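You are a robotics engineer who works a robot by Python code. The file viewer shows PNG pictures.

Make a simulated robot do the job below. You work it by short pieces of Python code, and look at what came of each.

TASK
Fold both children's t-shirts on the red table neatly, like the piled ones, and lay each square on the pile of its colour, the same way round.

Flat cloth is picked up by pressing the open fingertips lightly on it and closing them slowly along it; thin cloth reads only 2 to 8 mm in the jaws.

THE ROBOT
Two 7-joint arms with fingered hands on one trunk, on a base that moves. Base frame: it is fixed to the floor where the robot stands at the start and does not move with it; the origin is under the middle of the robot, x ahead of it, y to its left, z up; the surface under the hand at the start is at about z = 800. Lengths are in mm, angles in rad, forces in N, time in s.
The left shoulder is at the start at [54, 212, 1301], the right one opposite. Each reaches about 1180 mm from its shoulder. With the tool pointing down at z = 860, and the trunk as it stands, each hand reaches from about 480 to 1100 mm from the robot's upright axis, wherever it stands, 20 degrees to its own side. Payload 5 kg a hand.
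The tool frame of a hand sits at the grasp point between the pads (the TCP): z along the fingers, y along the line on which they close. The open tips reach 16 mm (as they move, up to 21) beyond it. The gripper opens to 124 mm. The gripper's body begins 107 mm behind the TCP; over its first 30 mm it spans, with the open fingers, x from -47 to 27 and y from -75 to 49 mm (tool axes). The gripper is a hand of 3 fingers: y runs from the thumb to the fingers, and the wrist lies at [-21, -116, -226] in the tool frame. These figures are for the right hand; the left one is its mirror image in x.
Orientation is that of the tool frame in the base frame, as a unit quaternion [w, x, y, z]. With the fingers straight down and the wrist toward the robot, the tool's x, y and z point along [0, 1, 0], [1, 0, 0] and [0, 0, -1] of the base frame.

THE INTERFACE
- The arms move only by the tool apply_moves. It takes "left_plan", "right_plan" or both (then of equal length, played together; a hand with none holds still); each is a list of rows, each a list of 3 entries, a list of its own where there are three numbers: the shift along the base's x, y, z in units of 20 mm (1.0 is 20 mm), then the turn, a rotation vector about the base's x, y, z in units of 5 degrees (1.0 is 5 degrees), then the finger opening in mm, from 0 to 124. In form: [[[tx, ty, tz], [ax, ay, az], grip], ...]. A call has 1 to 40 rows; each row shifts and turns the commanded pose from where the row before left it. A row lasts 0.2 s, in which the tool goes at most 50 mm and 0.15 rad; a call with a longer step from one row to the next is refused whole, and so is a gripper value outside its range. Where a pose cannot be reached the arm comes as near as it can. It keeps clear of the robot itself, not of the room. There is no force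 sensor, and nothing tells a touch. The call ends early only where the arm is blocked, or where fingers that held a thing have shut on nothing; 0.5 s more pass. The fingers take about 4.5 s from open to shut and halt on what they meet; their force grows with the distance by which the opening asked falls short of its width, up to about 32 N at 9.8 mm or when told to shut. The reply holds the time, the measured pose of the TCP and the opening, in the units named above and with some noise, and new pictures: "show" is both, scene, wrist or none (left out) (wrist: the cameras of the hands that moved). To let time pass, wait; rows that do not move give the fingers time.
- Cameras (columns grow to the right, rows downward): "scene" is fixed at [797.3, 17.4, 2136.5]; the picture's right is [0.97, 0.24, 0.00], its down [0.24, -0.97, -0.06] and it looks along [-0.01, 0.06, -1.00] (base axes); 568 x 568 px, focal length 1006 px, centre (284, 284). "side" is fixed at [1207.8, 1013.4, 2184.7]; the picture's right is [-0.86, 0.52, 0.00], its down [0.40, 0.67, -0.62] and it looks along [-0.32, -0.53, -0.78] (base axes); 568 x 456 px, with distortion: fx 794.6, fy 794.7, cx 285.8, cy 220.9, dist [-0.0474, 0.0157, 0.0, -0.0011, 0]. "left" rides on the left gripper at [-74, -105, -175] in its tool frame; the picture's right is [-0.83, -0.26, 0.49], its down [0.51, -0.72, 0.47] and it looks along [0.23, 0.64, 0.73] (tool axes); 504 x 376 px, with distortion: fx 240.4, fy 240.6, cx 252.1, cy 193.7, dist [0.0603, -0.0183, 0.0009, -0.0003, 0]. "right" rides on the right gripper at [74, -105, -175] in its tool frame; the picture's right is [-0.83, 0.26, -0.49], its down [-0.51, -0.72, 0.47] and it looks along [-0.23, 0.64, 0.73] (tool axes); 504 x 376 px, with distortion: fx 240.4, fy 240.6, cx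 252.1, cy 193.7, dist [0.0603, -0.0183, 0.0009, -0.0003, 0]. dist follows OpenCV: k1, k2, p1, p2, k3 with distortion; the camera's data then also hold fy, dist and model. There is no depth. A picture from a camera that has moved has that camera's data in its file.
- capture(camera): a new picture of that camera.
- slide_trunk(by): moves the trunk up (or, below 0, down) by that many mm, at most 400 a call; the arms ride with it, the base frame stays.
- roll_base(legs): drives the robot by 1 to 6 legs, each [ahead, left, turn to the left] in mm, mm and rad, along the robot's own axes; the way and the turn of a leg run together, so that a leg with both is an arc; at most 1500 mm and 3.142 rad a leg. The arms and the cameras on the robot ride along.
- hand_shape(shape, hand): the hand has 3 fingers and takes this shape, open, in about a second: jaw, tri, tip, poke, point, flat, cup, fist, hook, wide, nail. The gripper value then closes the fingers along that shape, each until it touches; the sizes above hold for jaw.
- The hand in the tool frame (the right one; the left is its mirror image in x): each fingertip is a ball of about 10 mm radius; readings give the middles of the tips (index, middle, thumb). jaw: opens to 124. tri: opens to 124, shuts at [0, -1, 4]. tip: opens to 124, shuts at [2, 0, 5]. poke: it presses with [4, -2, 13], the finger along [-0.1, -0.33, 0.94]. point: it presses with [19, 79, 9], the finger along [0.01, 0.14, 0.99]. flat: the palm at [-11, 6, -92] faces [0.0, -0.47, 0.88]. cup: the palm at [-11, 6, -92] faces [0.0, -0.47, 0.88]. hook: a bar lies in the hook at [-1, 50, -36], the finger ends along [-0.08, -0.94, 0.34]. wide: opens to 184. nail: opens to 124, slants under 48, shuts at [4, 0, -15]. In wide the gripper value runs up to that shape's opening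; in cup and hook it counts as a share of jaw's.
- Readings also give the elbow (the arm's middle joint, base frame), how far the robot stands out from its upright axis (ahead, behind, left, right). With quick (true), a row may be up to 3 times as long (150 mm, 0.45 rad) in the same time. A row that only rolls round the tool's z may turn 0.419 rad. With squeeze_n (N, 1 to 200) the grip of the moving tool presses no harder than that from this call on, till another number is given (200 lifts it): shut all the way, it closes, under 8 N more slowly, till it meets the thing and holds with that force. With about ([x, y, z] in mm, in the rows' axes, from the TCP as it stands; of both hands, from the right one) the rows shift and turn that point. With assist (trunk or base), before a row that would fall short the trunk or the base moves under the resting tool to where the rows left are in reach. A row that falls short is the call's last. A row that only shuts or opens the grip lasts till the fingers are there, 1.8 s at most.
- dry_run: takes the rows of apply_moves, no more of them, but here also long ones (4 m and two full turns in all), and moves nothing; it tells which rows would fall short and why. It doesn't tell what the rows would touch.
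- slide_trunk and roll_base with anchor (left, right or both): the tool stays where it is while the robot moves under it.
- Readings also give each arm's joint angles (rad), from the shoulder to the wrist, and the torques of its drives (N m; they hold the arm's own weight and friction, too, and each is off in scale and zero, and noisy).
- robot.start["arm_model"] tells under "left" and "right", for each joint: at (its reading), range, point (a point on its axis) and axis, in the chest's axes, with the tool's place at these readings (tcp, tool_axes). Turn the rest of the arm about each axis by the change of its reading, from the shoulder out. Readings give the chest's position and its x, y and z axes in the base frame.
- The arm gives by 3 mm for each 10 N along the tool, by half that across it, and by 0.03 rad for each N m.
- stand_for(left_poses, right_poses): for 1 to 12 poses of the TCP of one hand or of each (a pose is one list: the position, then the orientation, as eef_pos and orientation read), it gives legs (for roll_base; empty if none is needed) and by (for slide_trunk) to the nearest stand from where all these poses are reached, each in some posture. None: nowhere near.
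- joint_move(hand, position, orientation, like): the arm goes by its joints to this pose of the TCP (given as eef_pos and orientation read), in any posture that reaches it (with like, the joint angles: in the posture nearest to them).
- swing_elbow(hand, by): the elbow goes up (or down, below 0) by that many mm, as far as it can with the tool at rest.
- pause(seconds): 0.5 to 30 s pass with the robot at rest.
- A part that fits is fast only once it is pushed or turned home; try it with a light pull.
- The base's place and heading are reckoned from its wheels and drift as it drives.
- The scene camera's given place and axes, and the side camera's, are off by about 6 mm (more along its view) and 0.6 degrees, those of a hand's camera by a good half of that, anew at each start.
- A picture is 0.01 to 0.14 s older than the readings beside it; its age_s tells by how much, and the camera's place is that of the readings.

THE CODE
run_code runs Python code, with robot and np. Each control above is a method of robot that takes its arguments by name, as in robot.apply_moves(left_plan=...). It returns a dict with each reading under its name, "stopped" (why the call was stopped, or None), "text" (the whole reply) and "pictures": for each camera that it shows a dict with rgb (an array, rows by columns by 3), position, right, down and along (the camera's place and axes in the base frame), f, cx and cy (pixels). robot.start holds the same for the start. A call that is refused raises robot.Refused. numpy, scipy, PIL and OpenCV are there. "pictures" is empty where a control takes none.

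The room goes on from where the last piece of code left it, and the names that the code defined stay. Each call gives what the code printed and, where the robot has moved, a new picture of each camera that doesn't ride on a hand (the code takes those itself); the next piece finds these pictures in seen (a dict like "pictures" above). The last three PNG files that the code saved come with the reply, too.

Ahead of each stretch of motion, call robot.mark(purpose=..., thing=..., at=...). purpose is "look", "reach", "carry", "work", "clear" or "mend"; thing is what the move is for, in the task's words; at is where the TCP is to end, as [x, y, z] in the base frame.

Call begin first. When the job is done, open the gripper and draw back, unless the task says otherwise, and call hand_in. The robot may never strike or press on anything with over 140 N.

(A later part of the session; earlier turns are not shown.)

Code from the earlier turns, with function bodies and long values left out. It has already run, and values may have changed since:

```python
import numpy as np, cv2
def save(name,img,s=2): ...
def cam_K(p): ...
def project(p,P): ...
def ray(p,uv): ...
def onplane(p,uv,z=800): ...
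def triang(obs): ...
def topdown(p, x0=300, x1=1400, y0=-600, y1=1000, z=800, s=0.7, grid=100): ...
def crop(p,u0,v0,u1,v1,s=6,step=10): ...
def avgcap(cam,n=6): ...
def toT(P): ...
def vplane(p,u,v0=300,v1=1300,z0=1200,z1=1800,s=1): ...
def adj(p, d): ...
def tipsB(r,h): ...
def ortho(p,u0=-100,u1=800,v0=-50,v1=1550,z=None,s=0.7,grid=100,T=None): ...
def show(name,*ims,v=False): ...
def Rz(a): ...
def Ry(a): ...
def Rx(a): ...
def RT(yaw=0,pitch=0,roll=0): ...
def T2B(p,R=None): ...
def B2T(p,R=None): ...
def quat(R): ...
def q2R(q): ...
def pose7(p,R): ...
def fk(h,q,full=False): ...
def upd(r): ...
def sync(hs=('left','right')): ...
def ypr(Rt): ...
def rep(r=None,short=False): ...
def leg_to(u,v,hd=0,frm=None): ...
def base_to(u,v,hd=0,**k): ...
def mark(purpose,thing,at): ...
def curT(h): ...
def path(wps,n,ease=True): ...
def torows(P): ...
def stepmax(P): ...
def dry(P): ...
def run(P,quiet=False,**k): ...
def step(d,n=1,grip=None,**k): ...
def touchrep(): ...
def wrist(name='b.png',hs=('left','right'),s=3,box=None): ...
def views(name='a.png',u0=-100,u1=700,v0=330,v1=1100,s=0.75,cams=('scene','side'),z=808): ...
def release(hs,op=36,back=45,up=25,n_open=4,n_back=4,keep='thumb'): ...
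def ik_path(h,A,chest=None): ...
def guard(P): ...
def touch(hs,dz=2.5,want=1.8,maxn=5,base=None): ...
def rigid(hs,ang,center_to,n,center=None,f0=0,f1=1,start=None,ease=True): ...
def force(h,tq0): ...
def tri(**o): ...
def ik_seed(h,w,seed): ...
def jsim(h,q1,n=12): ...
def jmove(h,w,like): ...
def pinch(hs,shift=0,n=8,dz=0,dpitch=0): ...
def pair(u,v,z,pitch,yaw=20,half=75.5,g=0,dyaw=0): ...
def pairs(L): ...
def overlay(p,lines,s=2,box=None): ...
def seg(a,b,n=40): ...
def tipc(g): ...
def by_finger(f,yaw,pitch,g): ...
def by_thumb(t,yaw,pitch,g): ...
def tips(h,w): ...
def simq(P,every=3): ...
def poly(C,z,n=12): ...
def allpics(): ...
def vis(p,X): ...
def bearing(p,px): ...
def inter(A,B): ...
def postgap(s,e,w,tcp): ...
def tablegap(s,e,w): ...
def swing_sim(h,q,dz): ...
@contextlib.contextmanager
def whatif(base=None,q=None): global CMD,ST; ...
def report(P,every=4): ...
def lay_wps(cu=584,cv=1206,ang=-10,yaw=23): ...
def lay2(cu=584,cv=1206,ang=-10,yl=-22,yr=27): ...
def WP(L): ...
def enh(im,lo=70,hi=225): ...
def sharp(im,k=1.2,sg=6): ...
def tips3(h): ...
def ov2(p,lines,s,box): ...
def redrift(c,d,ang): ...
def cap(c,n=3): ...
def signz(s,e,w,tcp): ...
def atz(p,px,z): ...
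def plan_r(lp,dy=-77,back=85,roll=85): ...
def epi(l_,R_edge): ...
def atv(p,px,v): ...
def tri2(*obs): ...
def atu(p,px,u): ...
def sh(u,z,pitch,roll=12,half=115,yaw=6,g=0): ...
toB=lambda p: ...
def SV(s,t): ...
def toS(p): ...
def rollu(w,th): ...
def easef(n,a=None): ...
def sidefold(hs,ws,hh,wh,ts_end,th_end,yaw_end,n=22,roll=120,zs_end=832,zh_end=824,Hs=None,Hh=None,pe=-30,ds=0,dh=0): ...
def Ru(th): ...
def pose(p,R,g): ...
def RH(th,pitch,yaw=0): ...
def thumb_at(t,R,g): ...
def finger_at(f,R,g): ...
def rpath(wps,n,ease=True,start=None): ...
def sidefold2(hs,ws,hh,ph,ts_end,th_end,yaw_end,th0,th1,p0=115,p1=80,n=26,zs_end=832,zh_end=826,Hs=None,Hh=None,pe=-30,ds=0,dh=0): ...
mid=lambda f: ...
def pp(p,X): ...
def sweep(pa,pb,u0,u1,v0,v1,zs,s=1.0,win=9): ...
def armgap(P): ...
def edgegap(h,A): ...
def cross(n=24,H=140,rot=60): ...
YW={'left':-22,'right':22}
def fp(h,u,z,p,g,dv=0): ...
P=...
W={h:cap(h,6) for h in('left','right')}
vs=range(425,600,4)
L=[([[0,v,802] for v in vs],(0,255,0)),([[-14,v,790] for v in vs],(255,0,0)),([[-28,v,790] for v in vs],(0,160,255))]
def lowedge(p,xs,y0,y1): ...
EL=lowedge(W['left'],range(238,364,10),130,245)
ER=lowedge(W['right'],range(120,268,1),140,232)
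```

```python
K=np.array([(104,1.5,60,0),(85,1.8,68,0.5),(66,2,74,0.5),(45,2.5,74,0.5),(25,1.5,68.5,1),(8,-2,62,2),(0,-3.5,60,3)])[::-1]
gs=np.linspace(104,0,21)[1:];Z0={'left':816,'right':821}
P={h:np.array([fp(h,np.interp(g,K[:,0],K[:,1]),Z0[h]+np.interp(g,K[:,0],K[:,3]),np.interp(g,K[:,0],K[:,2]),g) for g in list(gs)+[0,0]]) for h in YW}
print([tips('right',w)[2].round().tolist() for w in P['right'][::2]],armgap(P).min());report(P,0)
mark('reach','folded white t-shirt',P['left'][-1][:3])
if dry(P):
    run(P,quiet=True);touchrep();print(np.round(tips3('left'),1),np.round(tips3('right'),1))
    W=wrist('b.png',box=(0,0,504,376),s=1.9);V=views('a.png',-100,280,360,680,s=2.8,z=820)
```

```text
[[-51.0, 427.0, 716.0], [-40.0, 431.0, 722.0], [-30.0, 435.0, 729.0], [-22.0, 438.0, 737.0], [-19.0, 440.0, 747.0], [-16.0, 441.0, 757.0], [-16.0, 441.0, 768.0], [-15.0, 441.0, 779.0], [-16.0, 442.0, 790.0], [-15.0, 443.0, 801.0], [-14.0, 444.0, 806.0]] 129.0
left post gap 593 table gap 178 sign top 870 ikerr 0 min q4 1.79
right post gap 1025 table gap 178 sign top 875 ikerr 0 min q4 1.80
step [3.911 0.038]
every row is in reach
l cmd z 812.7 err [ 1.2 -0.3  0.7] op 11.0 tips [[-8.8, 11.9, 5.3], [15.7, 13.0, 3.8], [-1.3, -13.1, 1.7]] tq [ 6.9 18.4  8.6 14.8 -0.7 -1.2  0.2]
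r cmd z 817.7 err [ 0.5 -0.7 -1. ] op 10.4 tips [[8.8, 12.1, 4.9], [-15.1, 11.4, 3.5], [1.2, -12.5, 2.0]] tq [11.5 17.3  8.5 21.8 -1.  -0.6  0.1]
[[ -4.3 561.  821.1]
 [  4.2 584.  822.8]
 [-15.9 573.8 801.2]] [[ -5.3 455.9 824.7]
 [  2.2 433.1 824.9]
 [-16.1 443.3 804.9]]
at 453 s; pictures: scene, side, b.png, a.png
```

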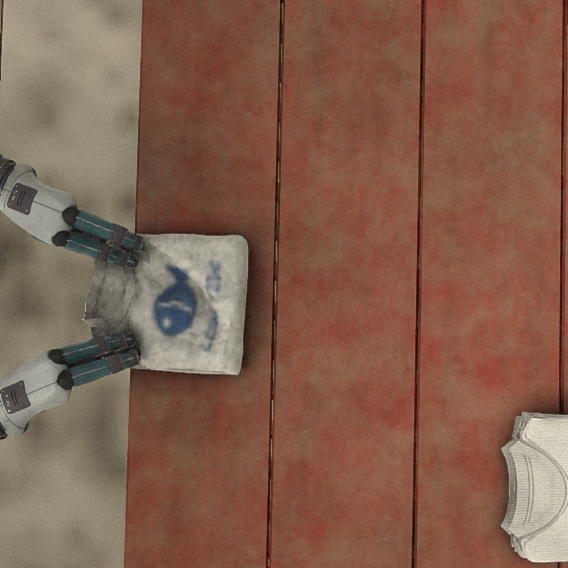

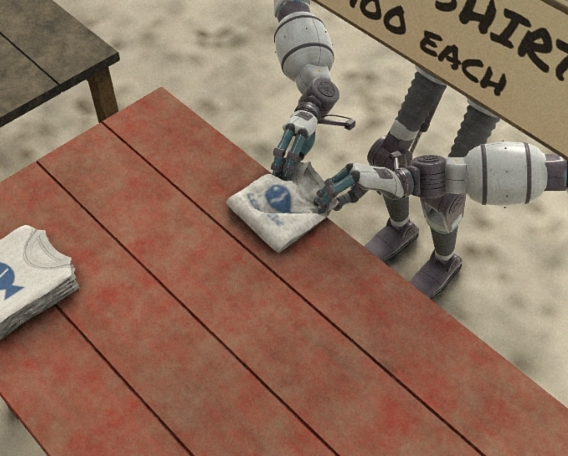

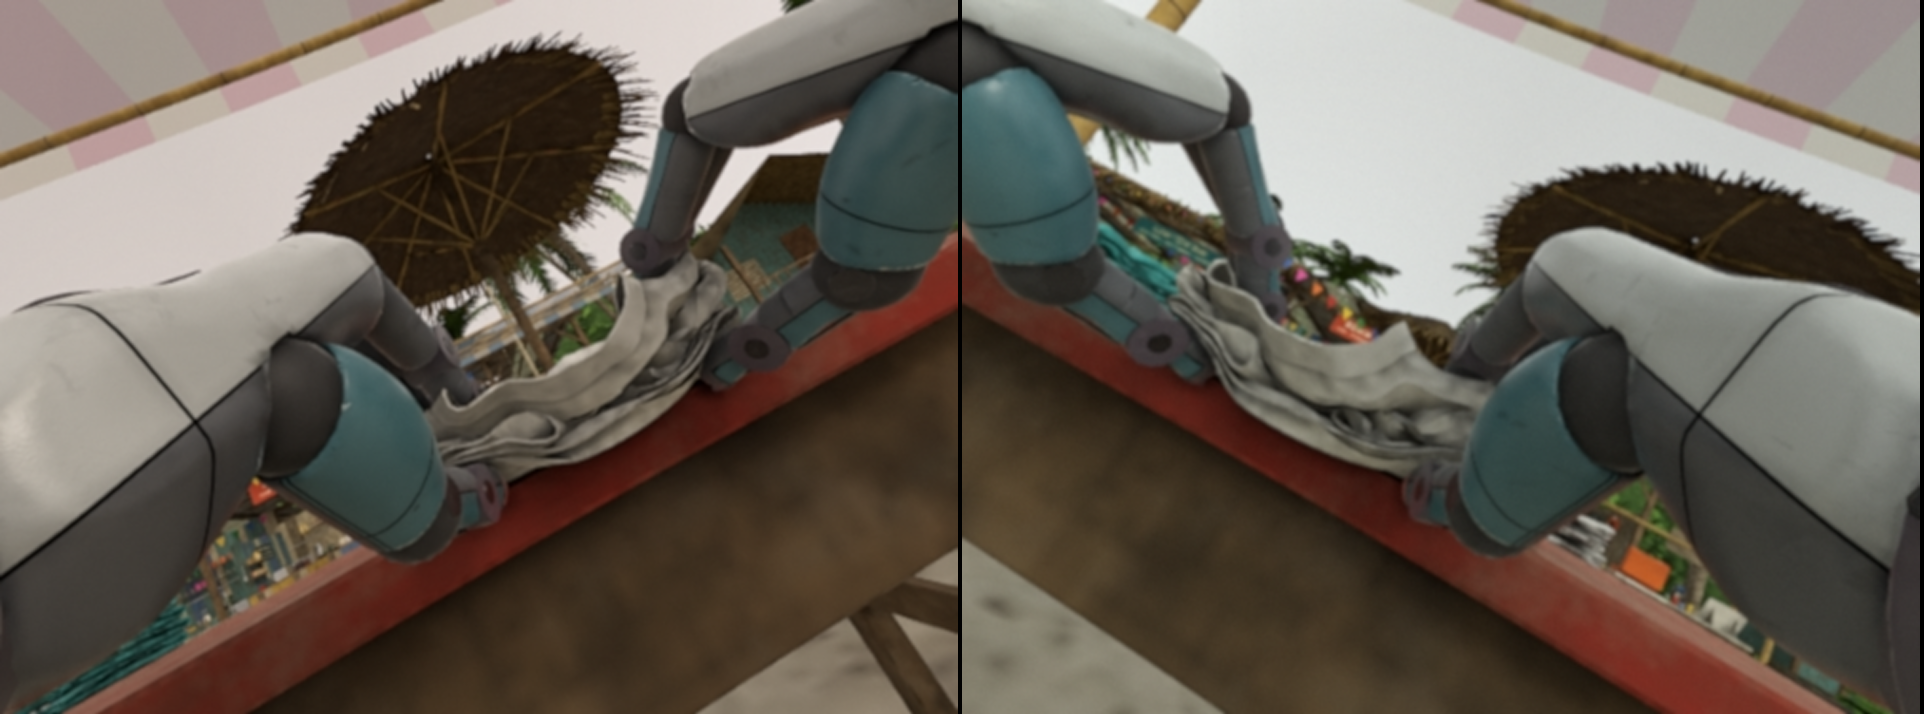

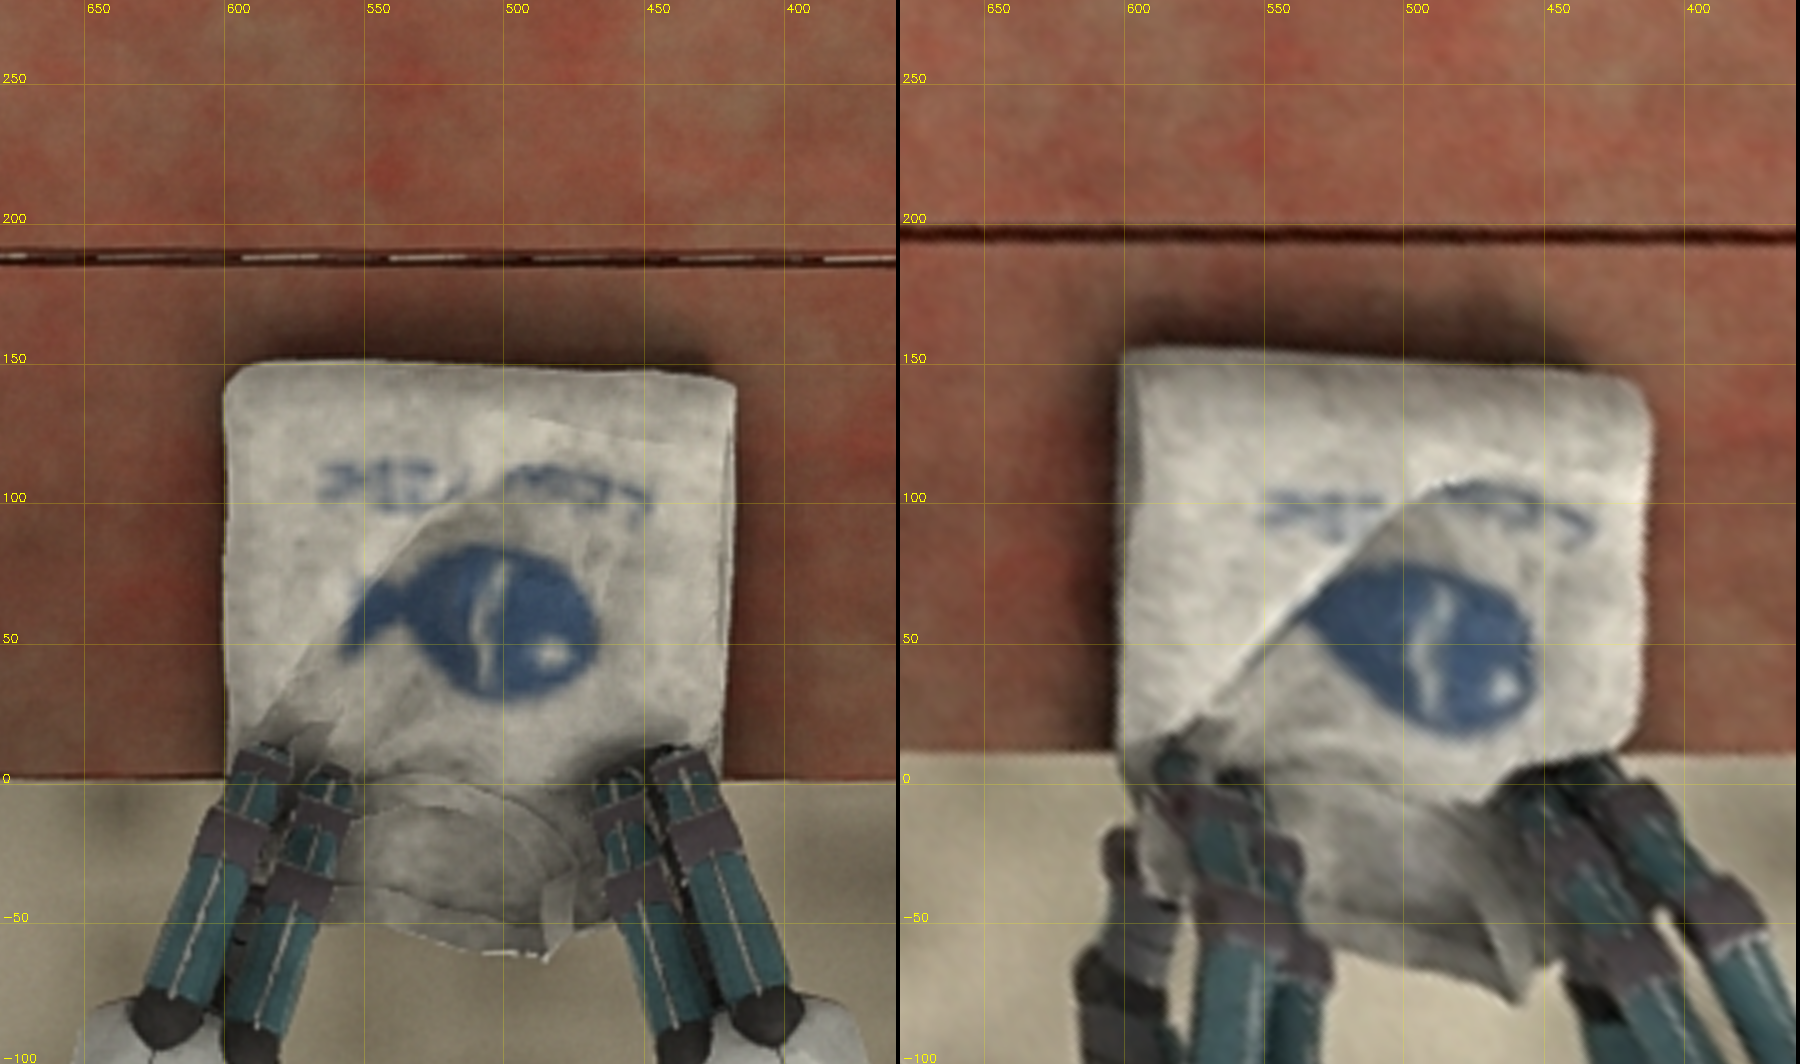

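```python
G0={h:curT(h) for h in YW};print(np.round(list(G0.values()),1))
def at2(u,v,z,p,ang=0):
    "both hands: mid point (u,v), height z, pitch p, packet turned by ang"
    out=[]
    for h in('left','right'):
        g=G0[h];m=(G0['left'][:3]+G0['right'][:3])/2;d=Rz(ang)@(g[:3]-m)
        out.append(pose(np.array([u,v,z])+d,Rz(ang)@Ry(-(p-60))@RT(*g[3:6]),0))
    return tuple(out)
v0=(G0['left'][1]+G0['right'][1])/2
L=[at2(-6,v0,845,60),at2(22,v0,905,55),at2(75,v0,955,49),at2(122,v0,995,44),at2(140,v0,1050,42)]
P=rpath(WP(L),16);print(stepmax(P),armgap(P).min());report(P,0)
mark('carry','folded white t-shirt',[557,286,882])
if guard(P) and dry(P):
    run(P)
    W=wrist('b.png',box=(0,0,504,376),s=1.9);V=views('a.png',430,790,120,450,s=2.6,z=857)
```

```text
[[-12.  573.4 812.7 -22.   60.    0.    0. ]
 [-12.  444.6 817.7  22.   60.   -0.    0. ]]
(np.float64(22.37107367099872), np.float64(0.03076926158574983)) 129.0
left post gap 433 table gap 184 sign top 1209 ikerr 0 min q4 2.05
right post gap 1025 table gap 185 sign top 1214 ikerr 0 min q4 2.05
 guard left top under sign 1209 elbow end [-299. 1060. 1047.] min elbow z 927 ik err 0
 guard right top under sign 1214 elbow end [-273.  -57. 1054.] min elbow z 938 ik err 0
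step [22.371  0.031]
every row is in reach
left [ 140.9  573.4 1047.3] ypr [-14.6  43.   -9.2] err [ 0.9 -0.  -0.2] open 0.2 elbow [-297. 1060. 1047.] q [ 0.97  0.89 -0.88  2.25 -0.05 -0.81  1.2 ]
right [ 140.4  443.8 1050.8] ypr [15.4 42.9  8.5] err [ 0.4 -0.8 -1.7] open 1.6 elbow [-272.  -59. 1057.] q [ 1.08  0.86 -1.    2.24 -0.08 -0.86  1.24]
base [-557.3  496.3] -0.3 chest [-521.  495. 1308.] t 456.3
at 456 s; pictures: scene, side, b.png, a.png
```

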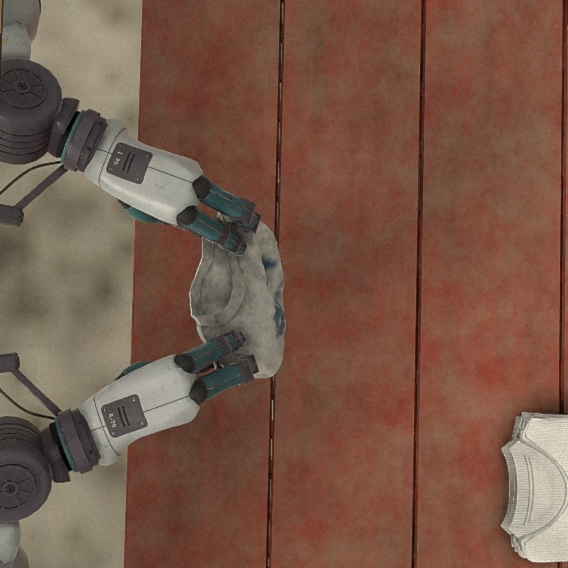

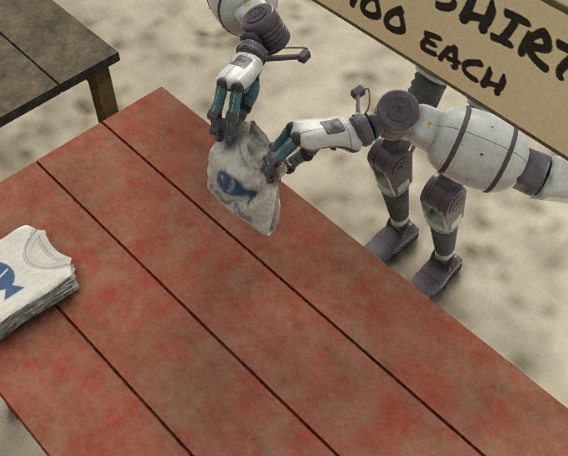

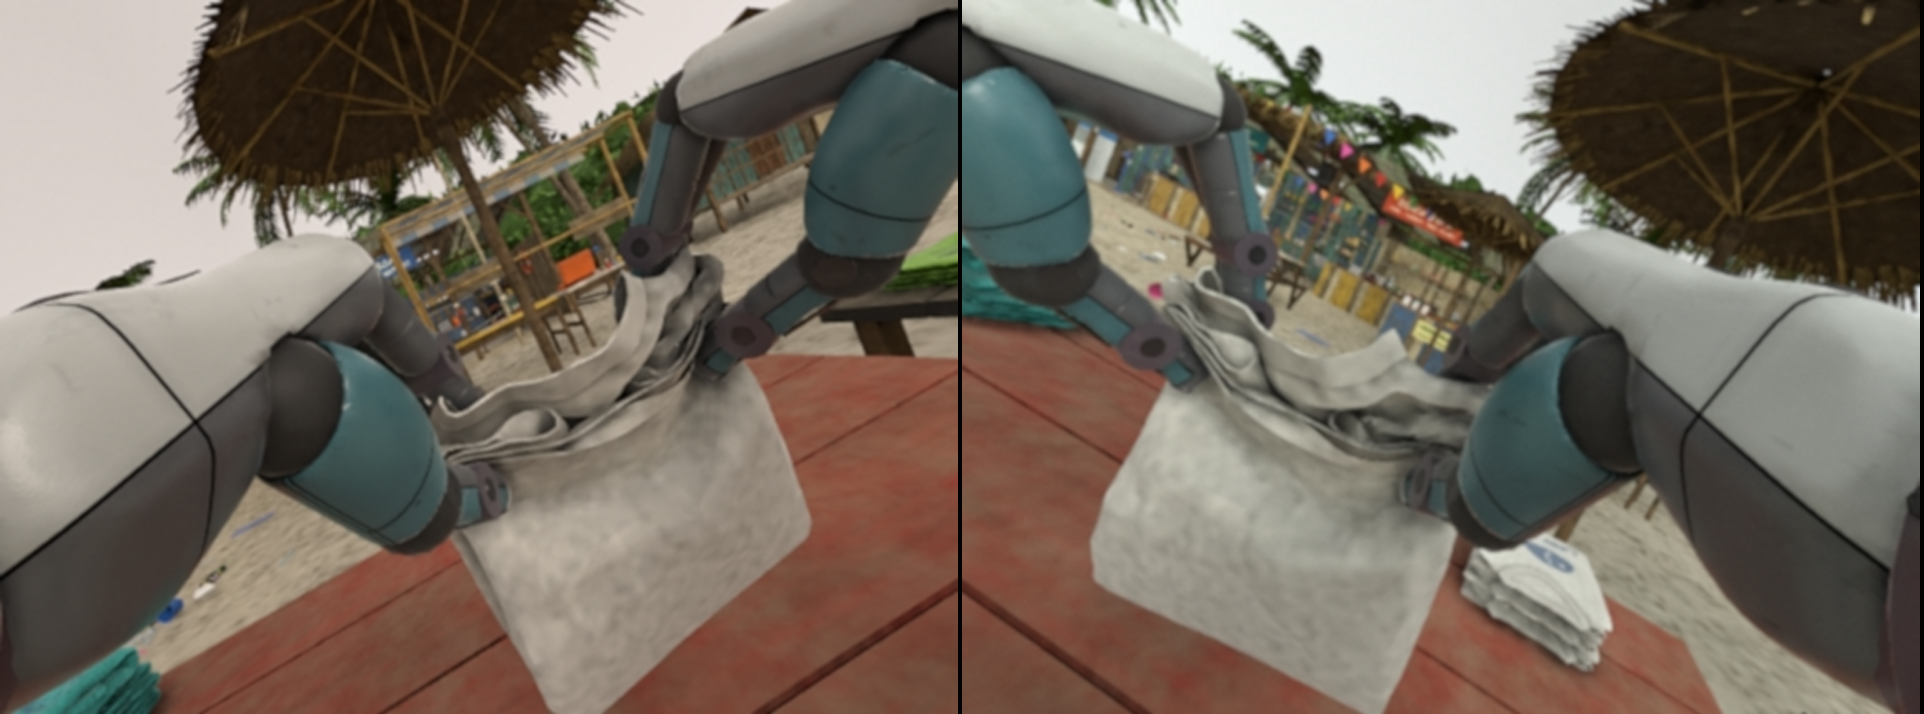

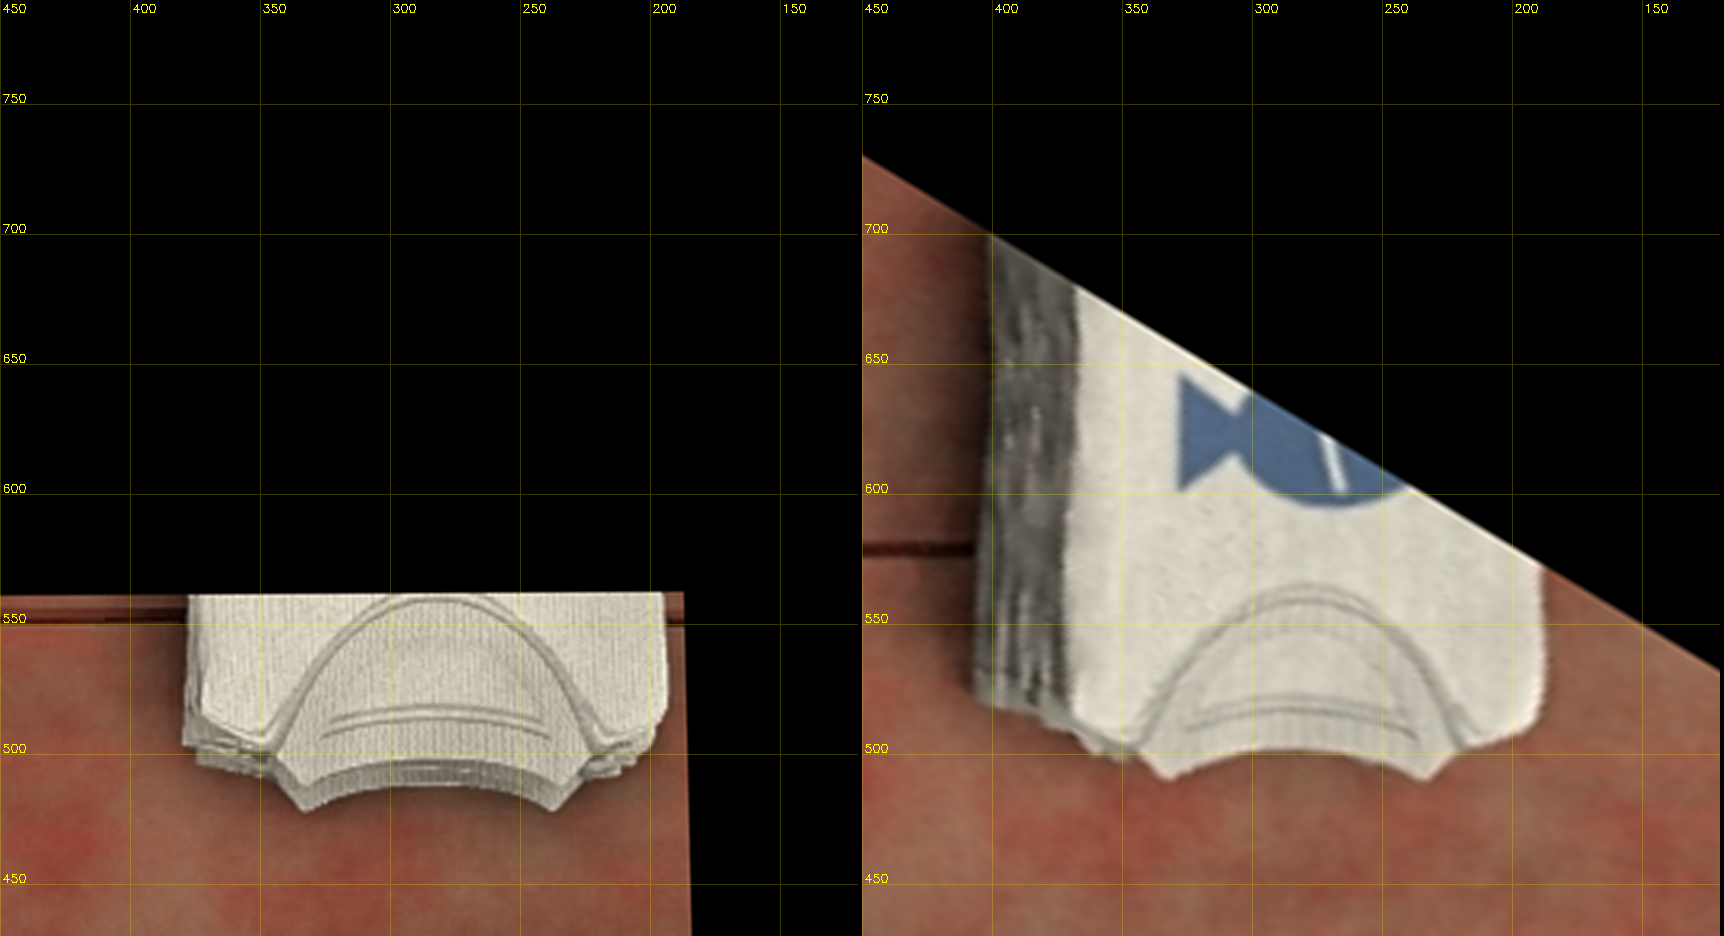

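```python
with whatif(base=(-432,270,-0.3)):
    print(np.round([curT(h) for h in YW]))
    L=[at2(450,282,1052,42,0.5),at2(640,282,1045,42,0.5),at2(670,282,1015,43,0.5),at2(655,282,975,46,0.5),at2(605,282,920,51,0.5),at2(555,282,884,54,0.5)]
    P=rpath(WP(L),30);print(stepmax(P),armgap(P).min());report(P,4)
```

```text
[[ 265.  347. 1048.  -15.   43.   -9.    0.]
 [ 265.  218. 1052.   15.   43.    9.    0.]]
(np.float64(24.923233772680486), np.float64(0.026582416316832384)) 129.0
left post gap 617 table gap 37 sign top 1243 ikerr 0 min q4 0.91
   0 [ 270.  347. 1048.  -15.   43.] q [ 0.98  0.89 -0.88  2.24 -0.04 -0.8   1.19] el [-170.  833. 1049.]
   4 [ 346.  347. 1049.  -15.   43.] q [ 1.09  0.82 -0.91  2.06  0.03 -0.72  1.14] el [-129.  809. 1053.]
   8 [ 432.  346. 1049.  -14.   43.] q [ 1.2   0.73 -0.95  1.83  0.11 -0.62  1.08] el [ -82.  777. 1064.]
   12 [ 522.  346. 1049.  -14.   43.] q [ 1.33  0.63 -1.01  1.56  0.2  -0.49  1.01] el [ -32.  737. 1085.]
   16 [ 610.  346. 1045.  -14.   43.] q [ 1.47  0.52 -1.11  1.23  0.31 -0.32  0.94] el [  18.  687. 1120.]
   20 [ 668.  346. 1003.  -15.   45.] q [ 1.5   0.38 -1.14  0.91  0.32 -0.12  0.89] el [  44.  626. 1120.]
   24 [619. 346. 931. -17.  50.] q [ 1.2   0.34 -0.77  1.03  0.03 -0.06  0.77] el [ -17.  613. 1011.]
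   28 [558. 346. 884. -18.  54.] q [ 0.98  0.3  -0.57  1.18 -0.09 -0.01  0.68] el [-85. 604. 940.]
   29 [554. 346. 882. -18.  54.] q [ 0.97  0.3  -0.56  1.19 -0.1  -0.    0.67] el [-89. 604. 936.]
right post gap 1292 table gap 41 sign top -1 ikerr 0 min q4 0.88
   0 [ 270.  218. 1053.   15.   43.] q [ 1.08  0.85 -1.    2.23 -0.07 -0.86  1.24] el [-143. -283. 1058.]
   4 [ 347.  218. 1054.   15.   43.] q [ 1.18  0.79 -1.01  2.05  0.   -0.76  1.2 ] el [-107. -262. 1066.]
   8 [ 433.  218. 1054.   15.   43.] q [ 1.28  0.71 -1.04  1.81  0.08 -0.63  1.15] el [ -65. -231. 1080.]
   12 [ 523.  218. 1054.   15.   43.] q [ 1.39  0.61 -1.1   1.54  0.17 -0.49  1.09] el [ -19. -191. 1101.]
   16 [ 611.  218. 1050.   15.   43.] q [ 1.52  0.48 -1.19  1.21  0.27 -0.32  1.03] el [  27. -138. 1134.]
   20 [ 669.  218. 1008.   16.   45.] q [ 1.53  0.34 -1.19  0.88  0.26 -0.11  0.98] el [  51.  -73. 1130.]
   24 [620. 218. 936.  18.  50.] q [ 1.23  0.3  -0.8   1.01 -0.04 -0.06  0.85] el [ -11.  -62. 1016.]
   28 [559. 218. 889.  19.  54.] q [ 1.    0.27 -0.6   1.17 -0.17 -0.01  0.75] el [-79. -54. 943.]
   29 [556. 218. 887.  19.  54.] q [ 0.99  0.27 -0.59  1.17 -0.18 -0.01  0.74] el [-83. -53. 939.]
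at 456 s; pictures: none, as the robot has not moved
```

```python
base_to(-434,270,0)
W=wrist('b.png',box=(0,0,504,376),s=1.9);V=views('a.png',100,720,120,450,s=1.7,z=857)
```

```text
left [ 263.   352.7 1047.4] ypr [-14.2  43.   -9.3] err [0. 0. 0.] open 0.2 elbow [-178.  836. 1047.] q [ 0.97  0.89 -0.88  2.25 -0.05 -0.81  1.2 ]
right [ 263.1  223.5 1051.1] ypr [15.7 43.   8.5] err [0. 0. 0.] open 0.8 elbow [-146. -282. 1057.] q [ 1.08  0.85 -1.    2.24 -0.08 -0.86  1.24]
base [-434.3  267.6] -0.1 chest [-399.  272. 1308.] t 459.2
at 459 s; pictures: scene, side, b.png, a.png
```

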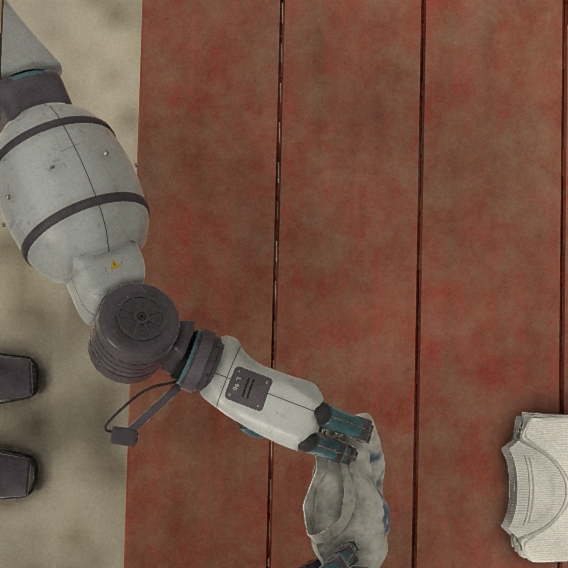

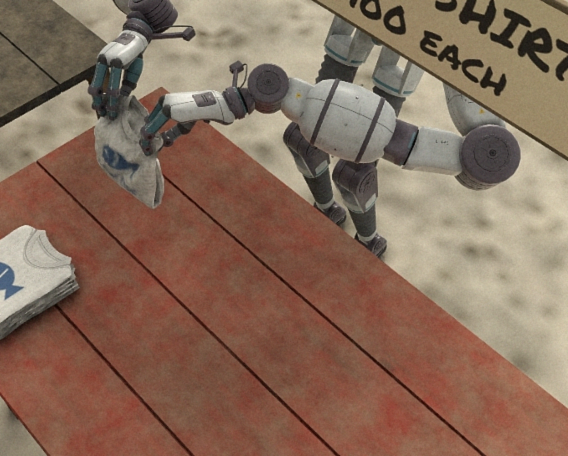

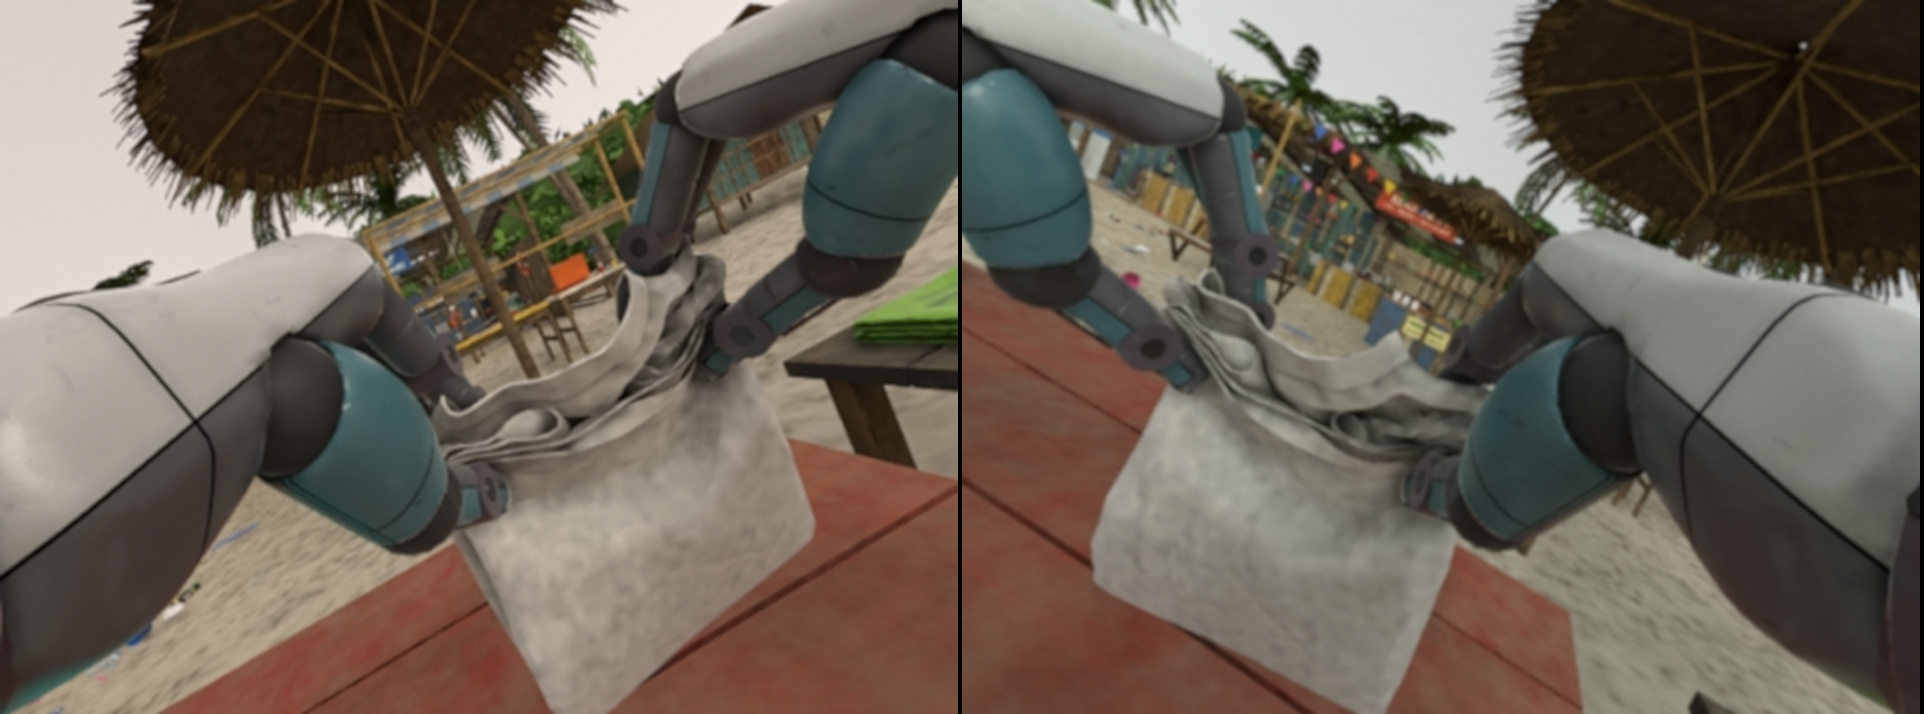

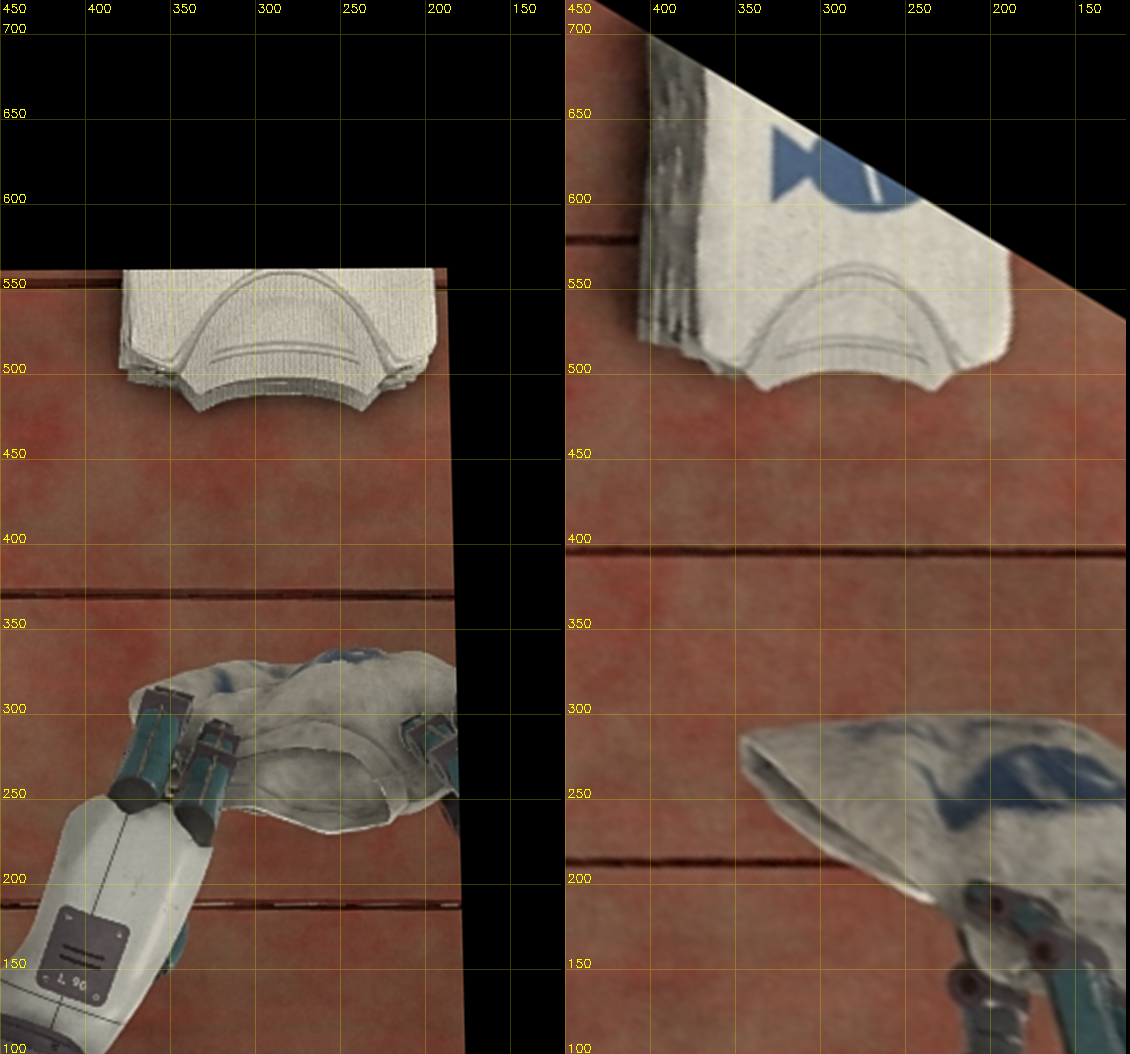

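```python
allt=list(tips3('left'))+list(tips3('right'));print(np.round(allt))
camL=B2T(W['left']['position']);print(camL)
show('a.png',overlay(V['scene'],[(allt+[camL],(255,0,0))],s=6,box=(300,395,400,568)),overlay(V['side'],[(allt,(255,0,0))],s=8,box=(80,85,190,215)))
print('left corner',tri(left=(296,378),right=(70,303)),tri(right=(70,303),side=(156,207)),'right corner',tri(left=(428,281),right=(222,373)))
g=[([[378,v,802] for v in range(0,800,10)],(0,255,0)),([[568,v,802] for v in range(0,800,10)],(0,255,0)),([[760,v,802] for v in range(0,900,10)],(0,255,0)),([[u,0,802] for u in range(0,760,10)],(0,255,0))]
show('b.png',overlay(W['left'],g,s=1.9),overlay(W['right'],g,s=1.9))
```

```text
[[ 271.  340. 1051.]
 [ 280.  364. 1048.]
 [ 255.  353. 1035.]
 [ 270.  239. 1056.]
 [ 277.  211. 1052.]
 [ 255.  224. 1041.]]
[  56.22118378  358.43105362 1107.68335463]
left corner (array([279.5, 368.5, 895.3]), array([1.6, 1.6])) (array([289.8, 372.6, 885.9]), array([3.2, 3.2])) right corner (array([290.6, 191.8, 905.9]), array([4.5, 4.5]))
at 459 s; pictures: a.png, b.png
```

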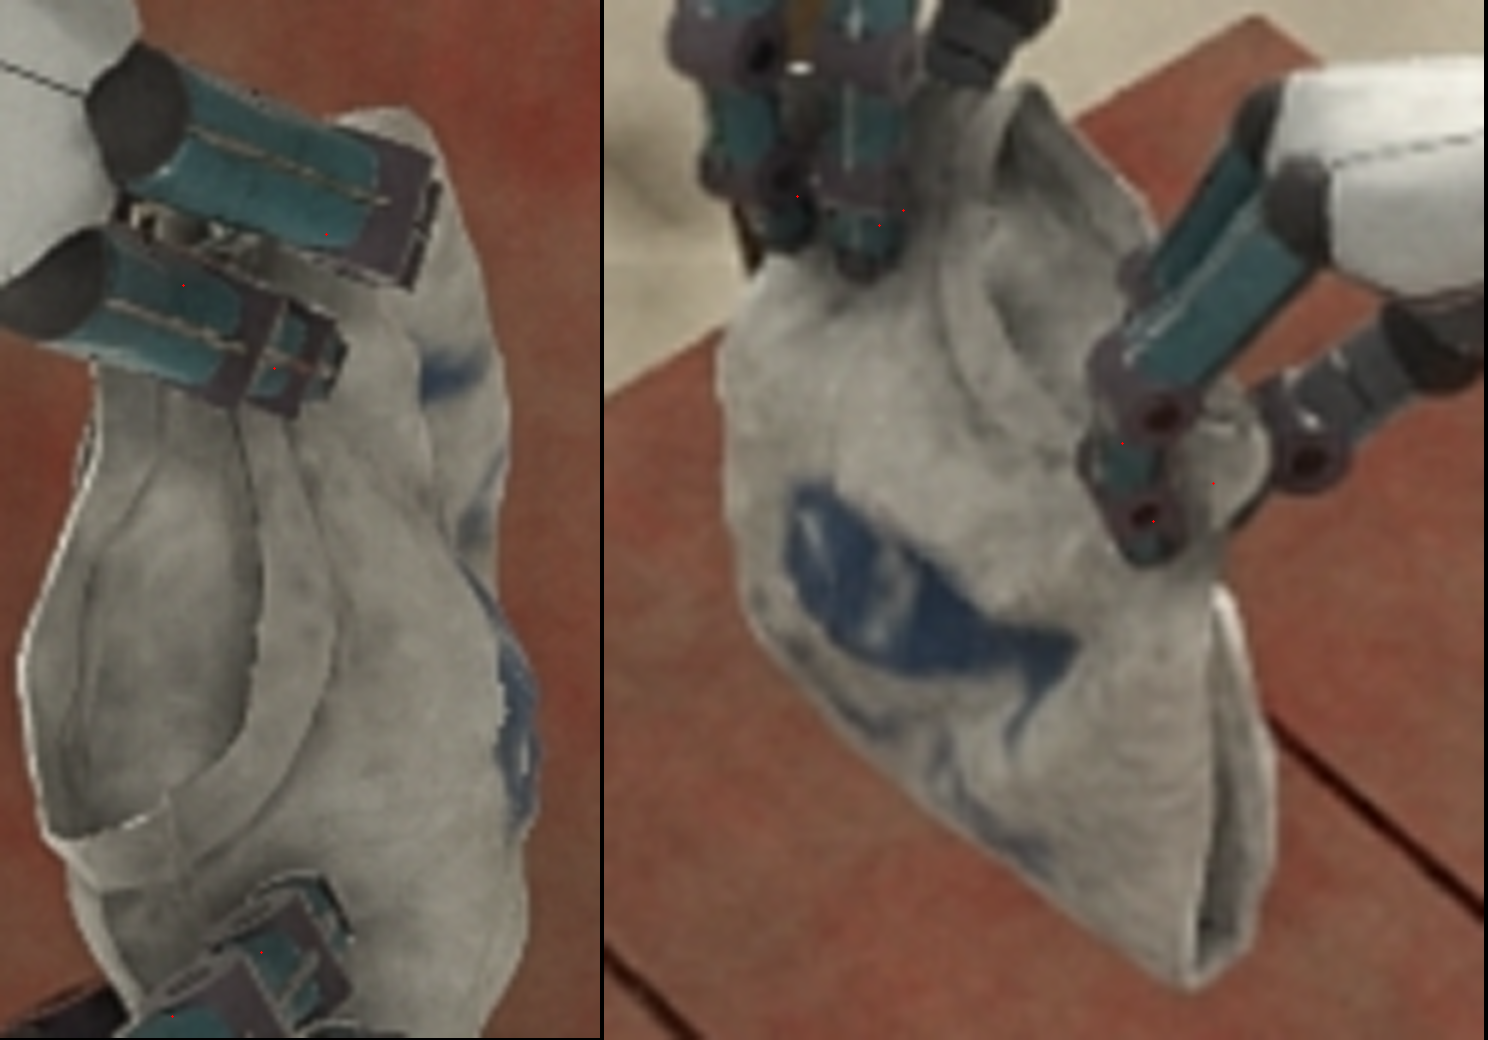

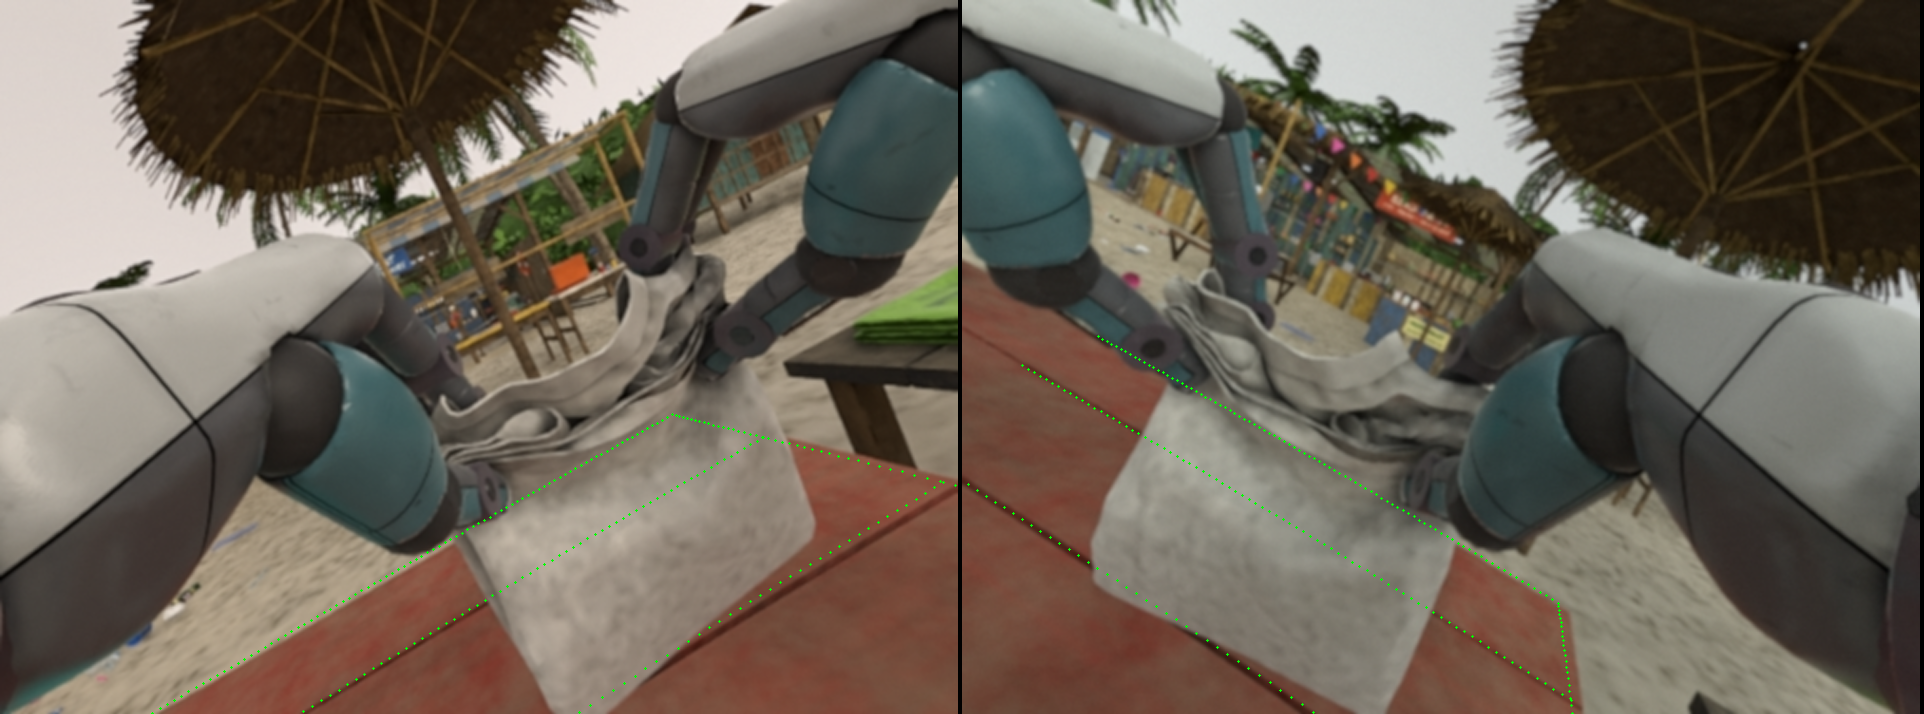

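```python
L=[at2(450,286,1052,42,0.3),at2(630,284,1048,42,0.3),at2(672,284,1028,42,0.3)]
P=rpath(WP(L),18);print(stepmax(P),armgap(P).min());report(P,0)
if guard(P) and dry(P):
    run(P)
    W=wrist('b.png',box=(0,0,504,376),s=1.9);V=views('a.png',400,760,120,450,s=2,z=857)
```

```text
(np.float64(27.221547423836494), np.float64(0.001189486523408585)) 129.0
left post gap 615 table gap 190 sign top 1255 ikerr 0 min q4 0.89
right post gap 1287 table gap 198 sign top -1 ikerr 0 min q4 0.88
 guard left top under sign 1255 elbow end [  53.  631. 1154.] min elbow z 1047 ik err 0
 guard right top under sign -1 elbow end [  59.  -75. 1161.] min elbow z 1059 ik err 0
step [2.7222e+01 1.0000e-03]
every row is in reach
left [ 671.5  347.8 1026.1] ypr [-14.2  42.9  -9.1] err [-0.1 -0.6  0.6] open 0.0 elbow [  52.  630. 1150.] q [ 1.58  0.38 -1.24  0.9   0.46 -0.14  0.86]
right [ 672.4  218.3 1031.1] ypr [15.1 42.9  9.3] err [ 0.1 -1.2  0.6] open 0.8 elbow [  59.  -76. 1159.] q [ 1.6   0.36 -1.29  0.88  0.41 -0.13  0.96]
base [-434.1  267.2] -0.1 chest [-398.  271. 1308.] t 463.4
at 464 s; pictures: scene, side, b.png, a.png
```

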